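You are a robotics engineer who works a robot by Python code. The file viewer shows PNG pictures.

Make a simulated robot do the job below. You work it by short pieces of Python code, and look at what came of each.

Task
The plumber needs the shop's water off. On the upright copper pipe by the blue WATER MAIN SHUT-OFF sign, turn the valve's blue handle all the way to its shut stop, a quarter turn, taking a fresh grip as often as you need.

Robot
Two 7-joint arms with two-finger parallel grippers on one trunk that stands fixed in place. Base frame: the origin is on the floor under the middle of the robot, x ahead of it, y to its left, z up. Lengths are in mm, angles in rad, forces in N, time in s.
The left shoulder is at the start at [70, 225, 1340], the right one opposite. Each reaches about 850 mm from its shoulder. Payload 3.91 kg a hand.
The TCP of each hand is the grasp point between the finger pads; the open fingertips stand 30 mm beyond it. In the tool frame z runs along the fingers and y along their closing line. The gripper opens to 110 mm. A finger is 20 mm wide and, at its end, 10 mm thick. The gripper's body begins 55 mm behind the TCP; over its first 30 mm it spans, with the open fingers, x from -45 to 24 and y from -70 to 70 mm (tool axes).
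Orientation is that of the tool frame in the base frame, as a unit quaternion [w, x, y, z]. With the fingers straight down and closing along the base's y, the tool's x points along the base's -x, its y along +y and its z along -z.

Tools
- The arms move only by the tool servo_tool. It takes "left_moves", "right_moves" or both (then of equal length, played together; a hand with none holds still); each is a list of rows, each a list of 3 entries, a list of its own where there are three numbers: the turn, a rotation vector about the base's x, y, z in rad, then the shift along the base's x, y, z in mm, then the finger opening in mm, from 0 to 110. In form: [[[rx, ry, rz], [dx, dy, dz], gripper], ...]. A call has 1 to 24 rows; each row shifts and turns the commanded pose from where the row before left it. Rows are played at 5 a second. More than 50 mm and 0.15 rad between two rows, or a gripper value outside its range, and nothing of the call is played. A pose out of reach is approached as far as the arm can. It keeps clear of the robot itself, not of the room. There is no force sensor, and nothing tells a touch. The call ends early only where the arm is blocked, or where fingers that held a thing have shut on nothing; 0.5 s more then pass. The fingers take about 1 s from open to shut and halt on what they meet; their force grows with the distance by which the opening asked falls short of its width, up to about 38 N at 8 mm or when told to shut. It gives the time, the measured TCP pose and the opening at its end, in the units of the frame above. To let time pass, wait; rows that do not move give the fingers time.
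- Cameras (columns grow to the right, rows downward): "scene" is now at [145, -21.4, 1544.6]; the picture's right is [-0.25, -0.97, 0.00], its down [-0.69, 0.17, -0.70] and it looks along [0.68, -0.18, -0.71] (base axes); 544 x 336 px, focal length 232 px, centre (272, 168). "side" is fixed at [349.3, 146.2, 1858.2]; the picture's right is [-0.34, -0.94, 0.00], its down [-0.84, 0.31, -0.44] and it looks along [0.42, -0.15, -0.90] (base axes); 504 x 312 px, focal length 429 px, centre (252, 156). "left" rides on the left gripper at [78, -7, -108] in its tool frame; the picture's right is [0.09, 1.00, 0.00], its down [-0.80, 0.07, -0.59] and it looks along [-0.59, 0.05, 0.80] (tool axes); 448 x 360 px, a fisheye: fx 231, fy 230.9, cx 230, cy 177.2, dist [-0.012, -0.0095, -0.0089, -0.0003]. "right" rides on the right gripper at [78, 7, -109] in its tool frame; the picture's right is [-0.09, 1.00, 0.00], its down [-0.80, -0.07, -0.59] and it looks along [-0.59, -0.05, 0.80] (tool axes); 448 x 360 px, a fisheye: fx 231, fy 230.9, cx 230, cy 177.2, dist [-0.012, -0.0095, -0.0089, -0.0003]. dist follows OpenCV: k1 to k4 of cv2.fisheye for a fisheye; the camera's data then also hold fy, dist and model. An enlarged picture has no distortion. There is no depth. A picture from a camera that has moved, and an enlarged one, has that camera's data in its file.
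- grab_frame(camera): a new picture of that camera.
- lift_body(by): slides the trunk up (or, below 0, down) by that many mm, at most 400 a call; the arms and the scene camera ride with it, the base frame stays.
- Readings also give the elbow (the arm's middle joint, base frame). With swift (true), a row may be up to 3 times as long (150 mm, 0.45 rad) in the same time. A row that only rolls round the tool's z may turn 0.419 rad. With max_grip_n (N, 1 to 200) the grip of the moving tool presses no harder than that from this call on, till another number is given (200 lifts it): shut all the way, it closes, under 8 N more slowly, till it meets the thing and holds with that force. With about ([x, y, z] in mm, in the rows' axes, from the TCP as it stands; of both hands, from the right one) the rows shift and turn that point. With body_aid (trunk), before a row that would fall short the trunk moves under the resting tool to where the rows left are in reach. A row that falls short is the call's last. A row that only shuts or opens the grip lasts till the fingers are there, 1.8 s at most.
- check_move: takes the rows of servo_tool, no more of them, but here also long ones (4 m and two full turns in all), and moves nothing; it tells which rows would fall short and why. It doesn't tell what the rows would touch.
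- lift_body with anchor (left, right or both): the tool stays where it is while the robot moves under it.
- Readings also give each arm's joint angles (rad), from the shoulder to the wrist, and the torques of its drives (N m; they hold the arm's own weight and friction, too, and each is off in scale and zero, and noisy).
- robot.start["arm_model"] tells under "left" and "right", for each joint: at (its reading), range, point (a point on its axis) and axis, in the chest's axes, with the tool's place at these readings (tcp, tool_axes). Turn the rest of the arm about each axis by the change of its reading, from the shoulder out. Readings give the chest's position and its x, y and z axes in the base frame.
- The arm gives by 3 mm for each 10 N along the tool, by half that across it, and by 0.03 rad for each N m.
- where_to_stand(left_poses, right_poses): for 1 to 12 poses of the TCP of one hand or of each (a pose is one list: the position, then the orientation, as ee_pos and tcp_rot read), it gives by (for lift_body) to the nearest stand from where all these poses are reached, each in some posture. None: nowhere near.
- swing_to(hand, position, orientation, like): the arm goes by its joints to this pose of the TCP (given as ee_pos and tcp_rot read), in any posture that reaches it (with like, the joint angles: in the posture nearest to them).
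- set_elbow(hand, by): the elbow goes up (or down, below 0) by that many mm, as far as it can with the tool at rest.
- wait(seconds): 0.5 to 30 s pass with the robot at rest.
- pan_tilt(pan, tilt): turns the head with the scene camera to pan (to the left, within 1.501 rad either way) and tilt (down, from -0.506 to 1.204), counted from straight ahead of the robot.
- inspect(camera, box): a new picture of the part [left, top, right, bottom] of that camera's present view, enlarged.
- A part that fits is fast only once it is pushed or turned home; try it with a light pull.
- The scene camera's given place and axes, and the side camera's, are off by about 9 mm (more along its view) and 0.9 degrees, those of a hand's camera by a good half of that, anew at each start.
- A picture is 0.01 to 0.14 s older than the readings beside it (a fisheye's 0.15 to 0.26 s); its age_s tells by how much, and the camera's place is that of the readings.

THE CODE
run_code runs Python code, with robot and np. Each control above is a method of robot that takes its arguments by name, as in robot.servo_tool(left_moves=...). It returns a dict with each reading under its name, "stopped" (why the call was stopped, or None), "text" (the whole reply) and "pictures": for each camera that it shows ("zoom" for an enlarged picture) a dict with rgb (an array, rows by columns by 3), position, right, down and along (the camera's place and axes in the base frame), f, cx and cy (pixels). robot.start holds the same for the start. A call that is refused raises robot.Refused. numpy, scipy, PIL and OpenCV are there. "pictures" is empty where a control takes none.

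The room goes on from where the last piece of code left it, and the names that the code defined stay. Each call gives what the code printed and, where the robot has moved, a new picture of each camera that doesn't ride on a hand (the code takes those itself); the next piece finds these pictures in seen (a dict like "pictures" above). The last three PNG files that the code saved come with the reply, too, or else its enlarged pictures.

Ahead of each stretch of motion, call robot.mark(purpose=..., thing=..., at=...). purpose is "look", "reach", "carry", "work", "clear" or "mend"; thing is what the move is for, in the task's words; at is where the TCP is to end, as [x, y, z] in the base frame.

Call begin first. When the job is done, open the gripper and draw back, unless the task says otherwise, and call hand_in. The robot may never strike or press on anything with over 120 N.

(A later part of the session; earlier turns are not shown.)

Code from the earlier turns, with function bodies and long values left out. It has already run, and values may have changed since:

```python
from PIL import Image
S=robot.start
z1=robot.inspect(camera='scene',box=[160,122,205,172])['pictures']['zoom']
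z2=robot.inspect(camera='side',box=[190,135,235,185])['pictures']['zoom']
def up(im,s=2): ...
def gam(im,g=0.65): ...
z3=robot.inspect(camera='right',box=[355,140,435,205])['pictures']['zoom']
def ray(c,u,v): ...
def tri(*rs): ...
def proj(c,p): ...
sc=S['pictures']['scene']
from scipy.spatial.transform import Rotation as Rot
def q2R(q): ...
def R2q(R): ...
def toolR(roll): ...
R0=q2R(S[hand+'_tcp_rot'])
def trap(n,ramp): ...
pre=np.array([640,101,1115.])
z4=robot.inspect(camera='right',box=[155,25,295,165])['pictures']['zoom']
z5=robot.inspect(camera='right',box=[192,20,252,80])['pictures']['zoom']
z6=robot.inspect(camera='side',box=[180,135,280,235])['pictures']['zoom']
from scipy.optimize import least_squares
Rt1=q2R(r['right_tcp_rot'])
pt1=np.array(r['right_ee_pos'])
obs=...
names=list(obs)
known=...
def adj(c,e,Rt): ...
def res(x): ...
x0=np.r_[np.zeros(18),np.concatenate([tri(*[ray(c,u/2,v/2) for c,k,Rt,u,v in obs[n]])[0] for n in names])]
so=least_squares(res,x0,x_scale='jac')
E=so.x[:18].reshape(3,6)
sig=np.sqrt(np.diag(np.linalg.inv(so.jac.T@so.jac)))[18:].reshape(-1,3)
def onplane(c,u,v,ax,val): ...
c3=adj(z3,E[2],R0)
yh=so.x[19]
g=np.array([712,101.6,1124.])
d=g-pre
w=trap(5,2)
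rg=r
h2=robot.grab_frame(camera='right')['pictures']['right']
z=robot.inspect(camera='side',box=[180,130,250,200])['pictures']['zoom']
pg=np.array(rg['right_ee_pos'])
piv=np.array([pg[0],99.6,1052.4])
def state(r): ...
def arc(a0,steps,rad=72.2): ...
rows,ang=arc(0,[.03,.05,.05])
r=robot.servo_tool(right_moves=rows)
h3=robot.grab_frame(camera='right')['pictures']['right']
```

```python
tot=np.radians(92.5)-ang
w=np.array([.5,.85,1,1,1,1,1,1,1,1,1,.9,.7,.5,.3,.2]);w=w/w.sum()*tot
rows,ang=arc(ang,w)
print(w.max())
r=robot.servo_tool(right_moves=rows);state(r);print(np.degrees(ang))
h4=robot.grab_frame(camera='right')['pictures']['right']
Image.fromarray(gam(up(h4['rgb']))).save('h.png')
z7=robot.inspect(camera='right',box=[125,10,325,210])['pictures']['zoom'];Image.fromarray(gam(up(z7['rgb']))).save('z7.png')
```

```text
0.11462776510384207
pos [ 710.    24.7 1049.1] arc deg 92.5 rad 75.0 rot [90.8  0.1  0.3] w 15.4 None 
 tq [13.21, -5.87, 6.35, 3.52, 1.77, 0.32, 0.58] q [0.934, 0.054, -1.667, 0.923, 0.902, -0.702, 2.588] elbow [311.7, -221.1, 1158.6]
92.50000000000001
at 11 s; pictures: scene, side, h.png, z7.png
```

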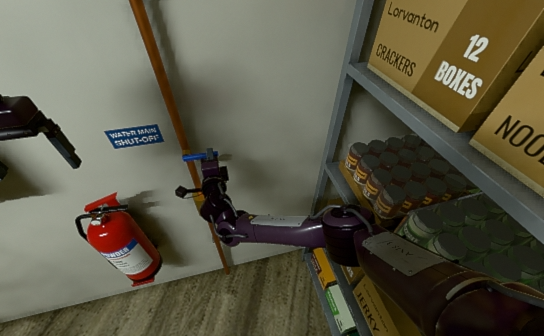

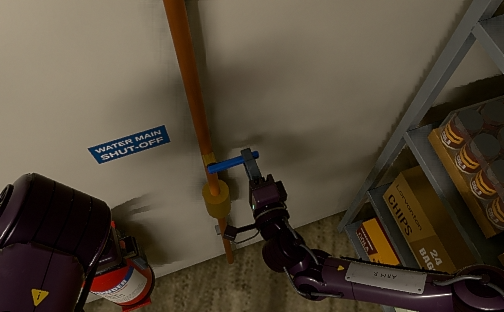

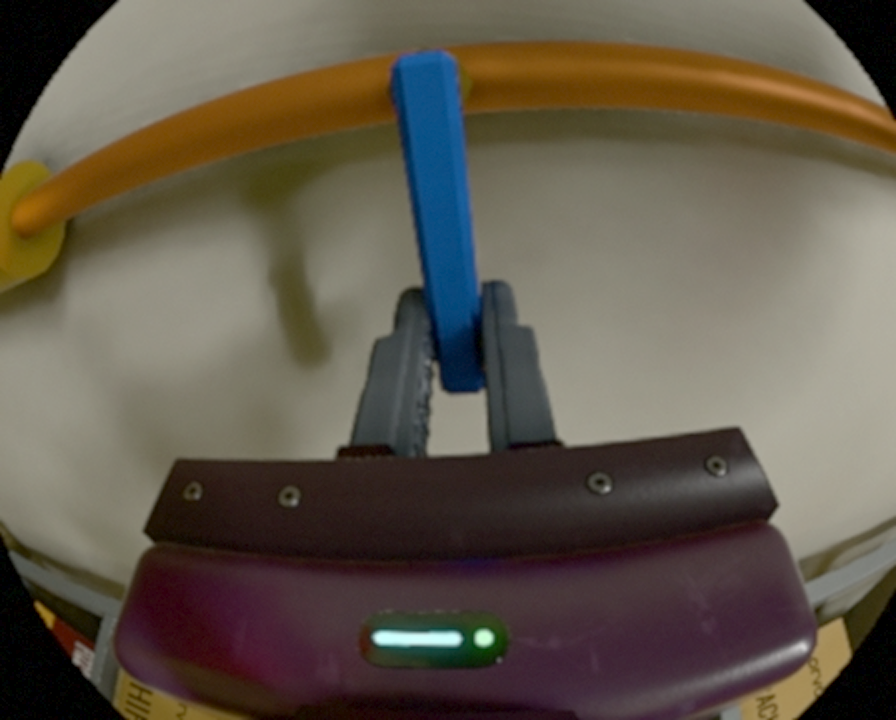

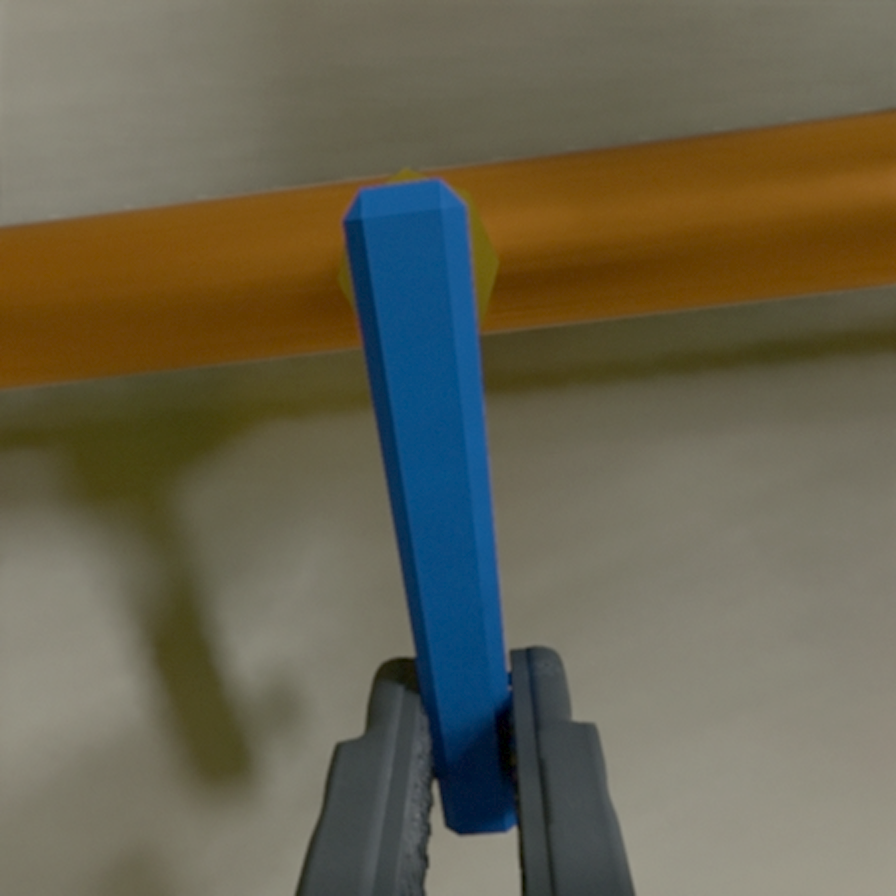

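```python
Rt2=q2R(r['right_tcp_rot']);c=adj(z7,E[2],Rt2)
def angl(c,a,b,x):
    v=onplane(c,b[0]/2,b[1]/2,0,x)-onplane(c,a[0]/2,a[1]/2,0,x);return np.degrees(np.arctan2(-v[1],v[2]))
print('pipe',angl(c,(0,228),(896,111),765),angl(c,(0,388),(896,285),765),'handle',angl(c,(402,214),(480,832),718),angl(c,(344,222),(416,655),722),angl(c,(468,210),(509,670),722))
# wrench estimate from the joint torques
def fk(r,hand='right'):
    m=S['arm_model'][hand];q=np.array(r[hand+'_joint angles'])-m['at']
    P=np.array(m['point']+[m['tcp']],float);A=np.array(m['axis'],float)
    for i in range(7):
        W=Rot.from_rotvec(A[i]/np.linalg.norm(A[i])*q[i]);P[i+1:]=P[i]+W.apply(P[i+1:]-P[i])
        if i<6:A[i+1:]=W.apply(A[i+1:])
    return P,A
for rr in (rg,r):
    P,A=fk(rr)
    print('tau per 10N down push',[round(float(A[i]@np.cross((P[7]-P[i])/1000,[0,0,-10])),2) for i in range(7)])
    print('tau per 10N +y push',[round(float(A[i]@np.cross((P[7]-P[i])/1000,[0,10,0])),2) for i in range(7)])
    print('tau per Nm roll',A[:,0].round(2), rr['right_joint torques'])
print(r['text'])
```

```text
pipe 0.06434798385733792 0.20211214542944322 handle 90.22860353817728 90.05438493722676 89.87918368974238
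tau per 10N down push [-6.35, -0.01, -2.13, 2.34, -0.93, 1.47, 0.0]
tau per 10N +y push [-0.0, -6.34, 2.09, 2.49, 1.14, 1.2, 0.0]
tau per Nm roll [ 0.    0.    0.99 -0.11  0.92 -0.01  1.  ] [15.31, -0.33, 5.82, -4.97, 0.75, -1.01, -0.63]
tau per 10N down push [-6.37, 1.47, -2.35, -1.07, -1.86, -1.02, -0.0]
tau per 10N +y push [-0.0, -6.82, -1.46, 3.79, -1.18, 1.6, 0.0]
tau per Nm roll [ 0.   -0.59  0.81  0.59  0.65 -0.01  1.  ] [13.21, -5.87, 6.35, 3.52, 1.77, 0.32, 0.58]
clock: 11.0
left_ee_pos: [534.9, 307.9, 1269.6]
left_tcp_rot: [-0.001, 0.0, 1.0, -0.001]
left_width: 109.9
left_joint angles: [-0.67, 2.546, 0.709, 1.435, -1.44, 0.73, 2.136]
left_joint torques: [14.77, 4.39, 6.9, -4.87, 0.14, -0.06, -0.01]
left_elbow: [243.3, 382.4, 1530.7]
right_ee_pos: [710.0, 24.7, 1049.1]
right_tcp_rot: [0.496, 0.502, 0.497, 0.505]
right_width: 15.4
right_joint angles: [0.934, 0.054, -1.667, 0.923, 0.902, -0.702, 2.588]
right_joint torques: [13.21, -5.87, 6.35, 3.52, 1.77, 0.32, 0.58]
right_elbow: [311.7, -221.1, 1158.6]
right joints allow a turn about the tool's z of: [1.047, -6.283]
trunk travel left (down, up): [-835.0, 105.0]
chest position: [5.9, 0.3, 1341.9]
chest axes: [[1.0, -0.0002, -0.0042], [0.0002, 1.0, -0.0011], [0.0042, 0.0011, 1.0]]
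head pan, tilt: [-0.25, 0.784]
at 11 s; pictures: none, as the robot has not moved
```

```python
print('shelf edge',onplane(sc,327,165,2,956),onplane(sc,400,280,2,956))
w=trap(6,2);wy=np.array([0,0,.2,.35,.3,.15])
rows=[[[0,0,0],[0,0,0],50]]+[[[0,0,0],[-120*w[i],20*wy[i],0],50+10*(i+1)] for i in range(6)]
t=robot.check_move(right_moves=rows)['text'];print(t)
if 'every row' in t:
    robot.mark(purpose='clear',thing="valve's blue handle",at=[590,45,1049])
    r=robot.servo_tool(right_moves=rows);state(r)
    z8=robot.inspect(camera='right',box=[155,25,295,165])['pictures']['zoom'];Image.fromarray(gam(up(z8['rgb']))).save('z8.png')
    z9=robot.inspect(camera='side',box=[180,120,280,220])['pictures']['zoom'];Image.fromarray(gam(up(z9['rgb']))).save('z9.png')
```

```text
shelf edge [ 677.54669387 -364.43069128  956.        ] [ 265.12698268 -372.96112947  956.        ]
every row is in reach
pos [ 588.8   47.  1049.9] arc deg 92.7 rad 52.7 rot [92.3 -0.1  0. ] w 110.0 None 
 tq [10.66, -5.18, 6.78, 2.88, 1.12, 0.65, -0.47] q [0.846, 0.091, -1.815, 1.267, 1.377, -0.833, 2.201] elbow [293.9, -234.1, 1139.0]
at 13 s; pictures: scene, side, z8.png, z9.png
```

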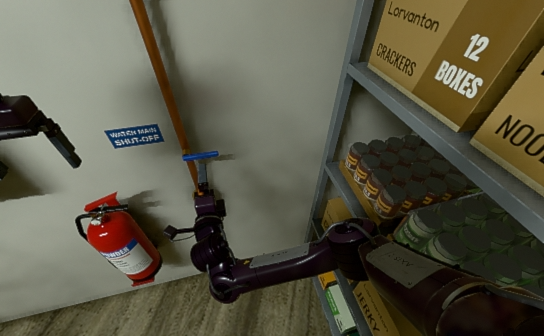

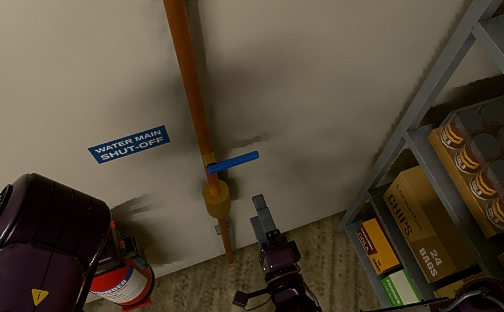

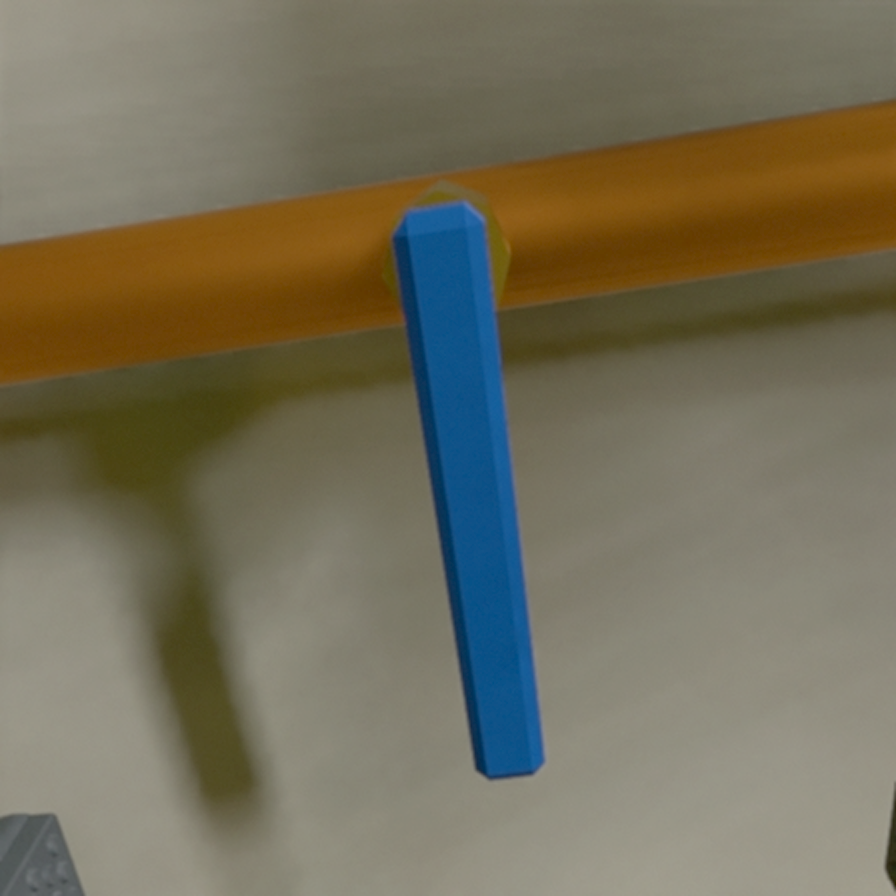

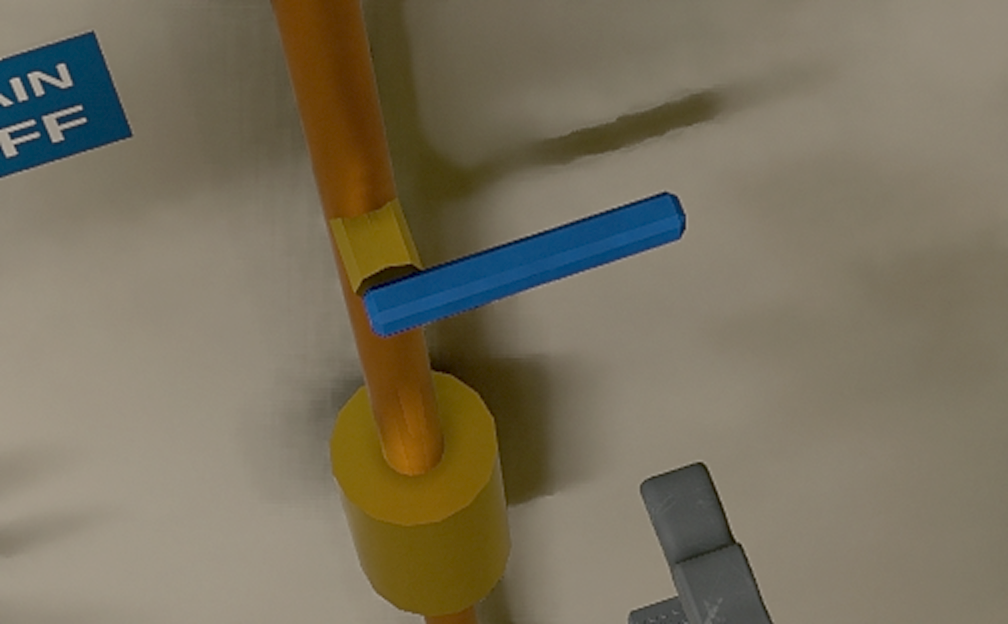

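```python
c=adj(z8,E[2],q2R(r['right_tcp_rot']))
print('pipe',angl(c,(0,246),(896,101),765),angl(c,(0,384),(896,250),765),'handle',angl(c,(393,238),(476,768),722),angl(c,(485,223),(544,762),722))
```

```text
pipe -0.15500328552942047 -0.04009505369231472 handle 89.62806089104636 90.02956223546158
at 13 s; pictures: none, as the robot has not moved
```

Request:
hand_in()

```text
Handed in.
```

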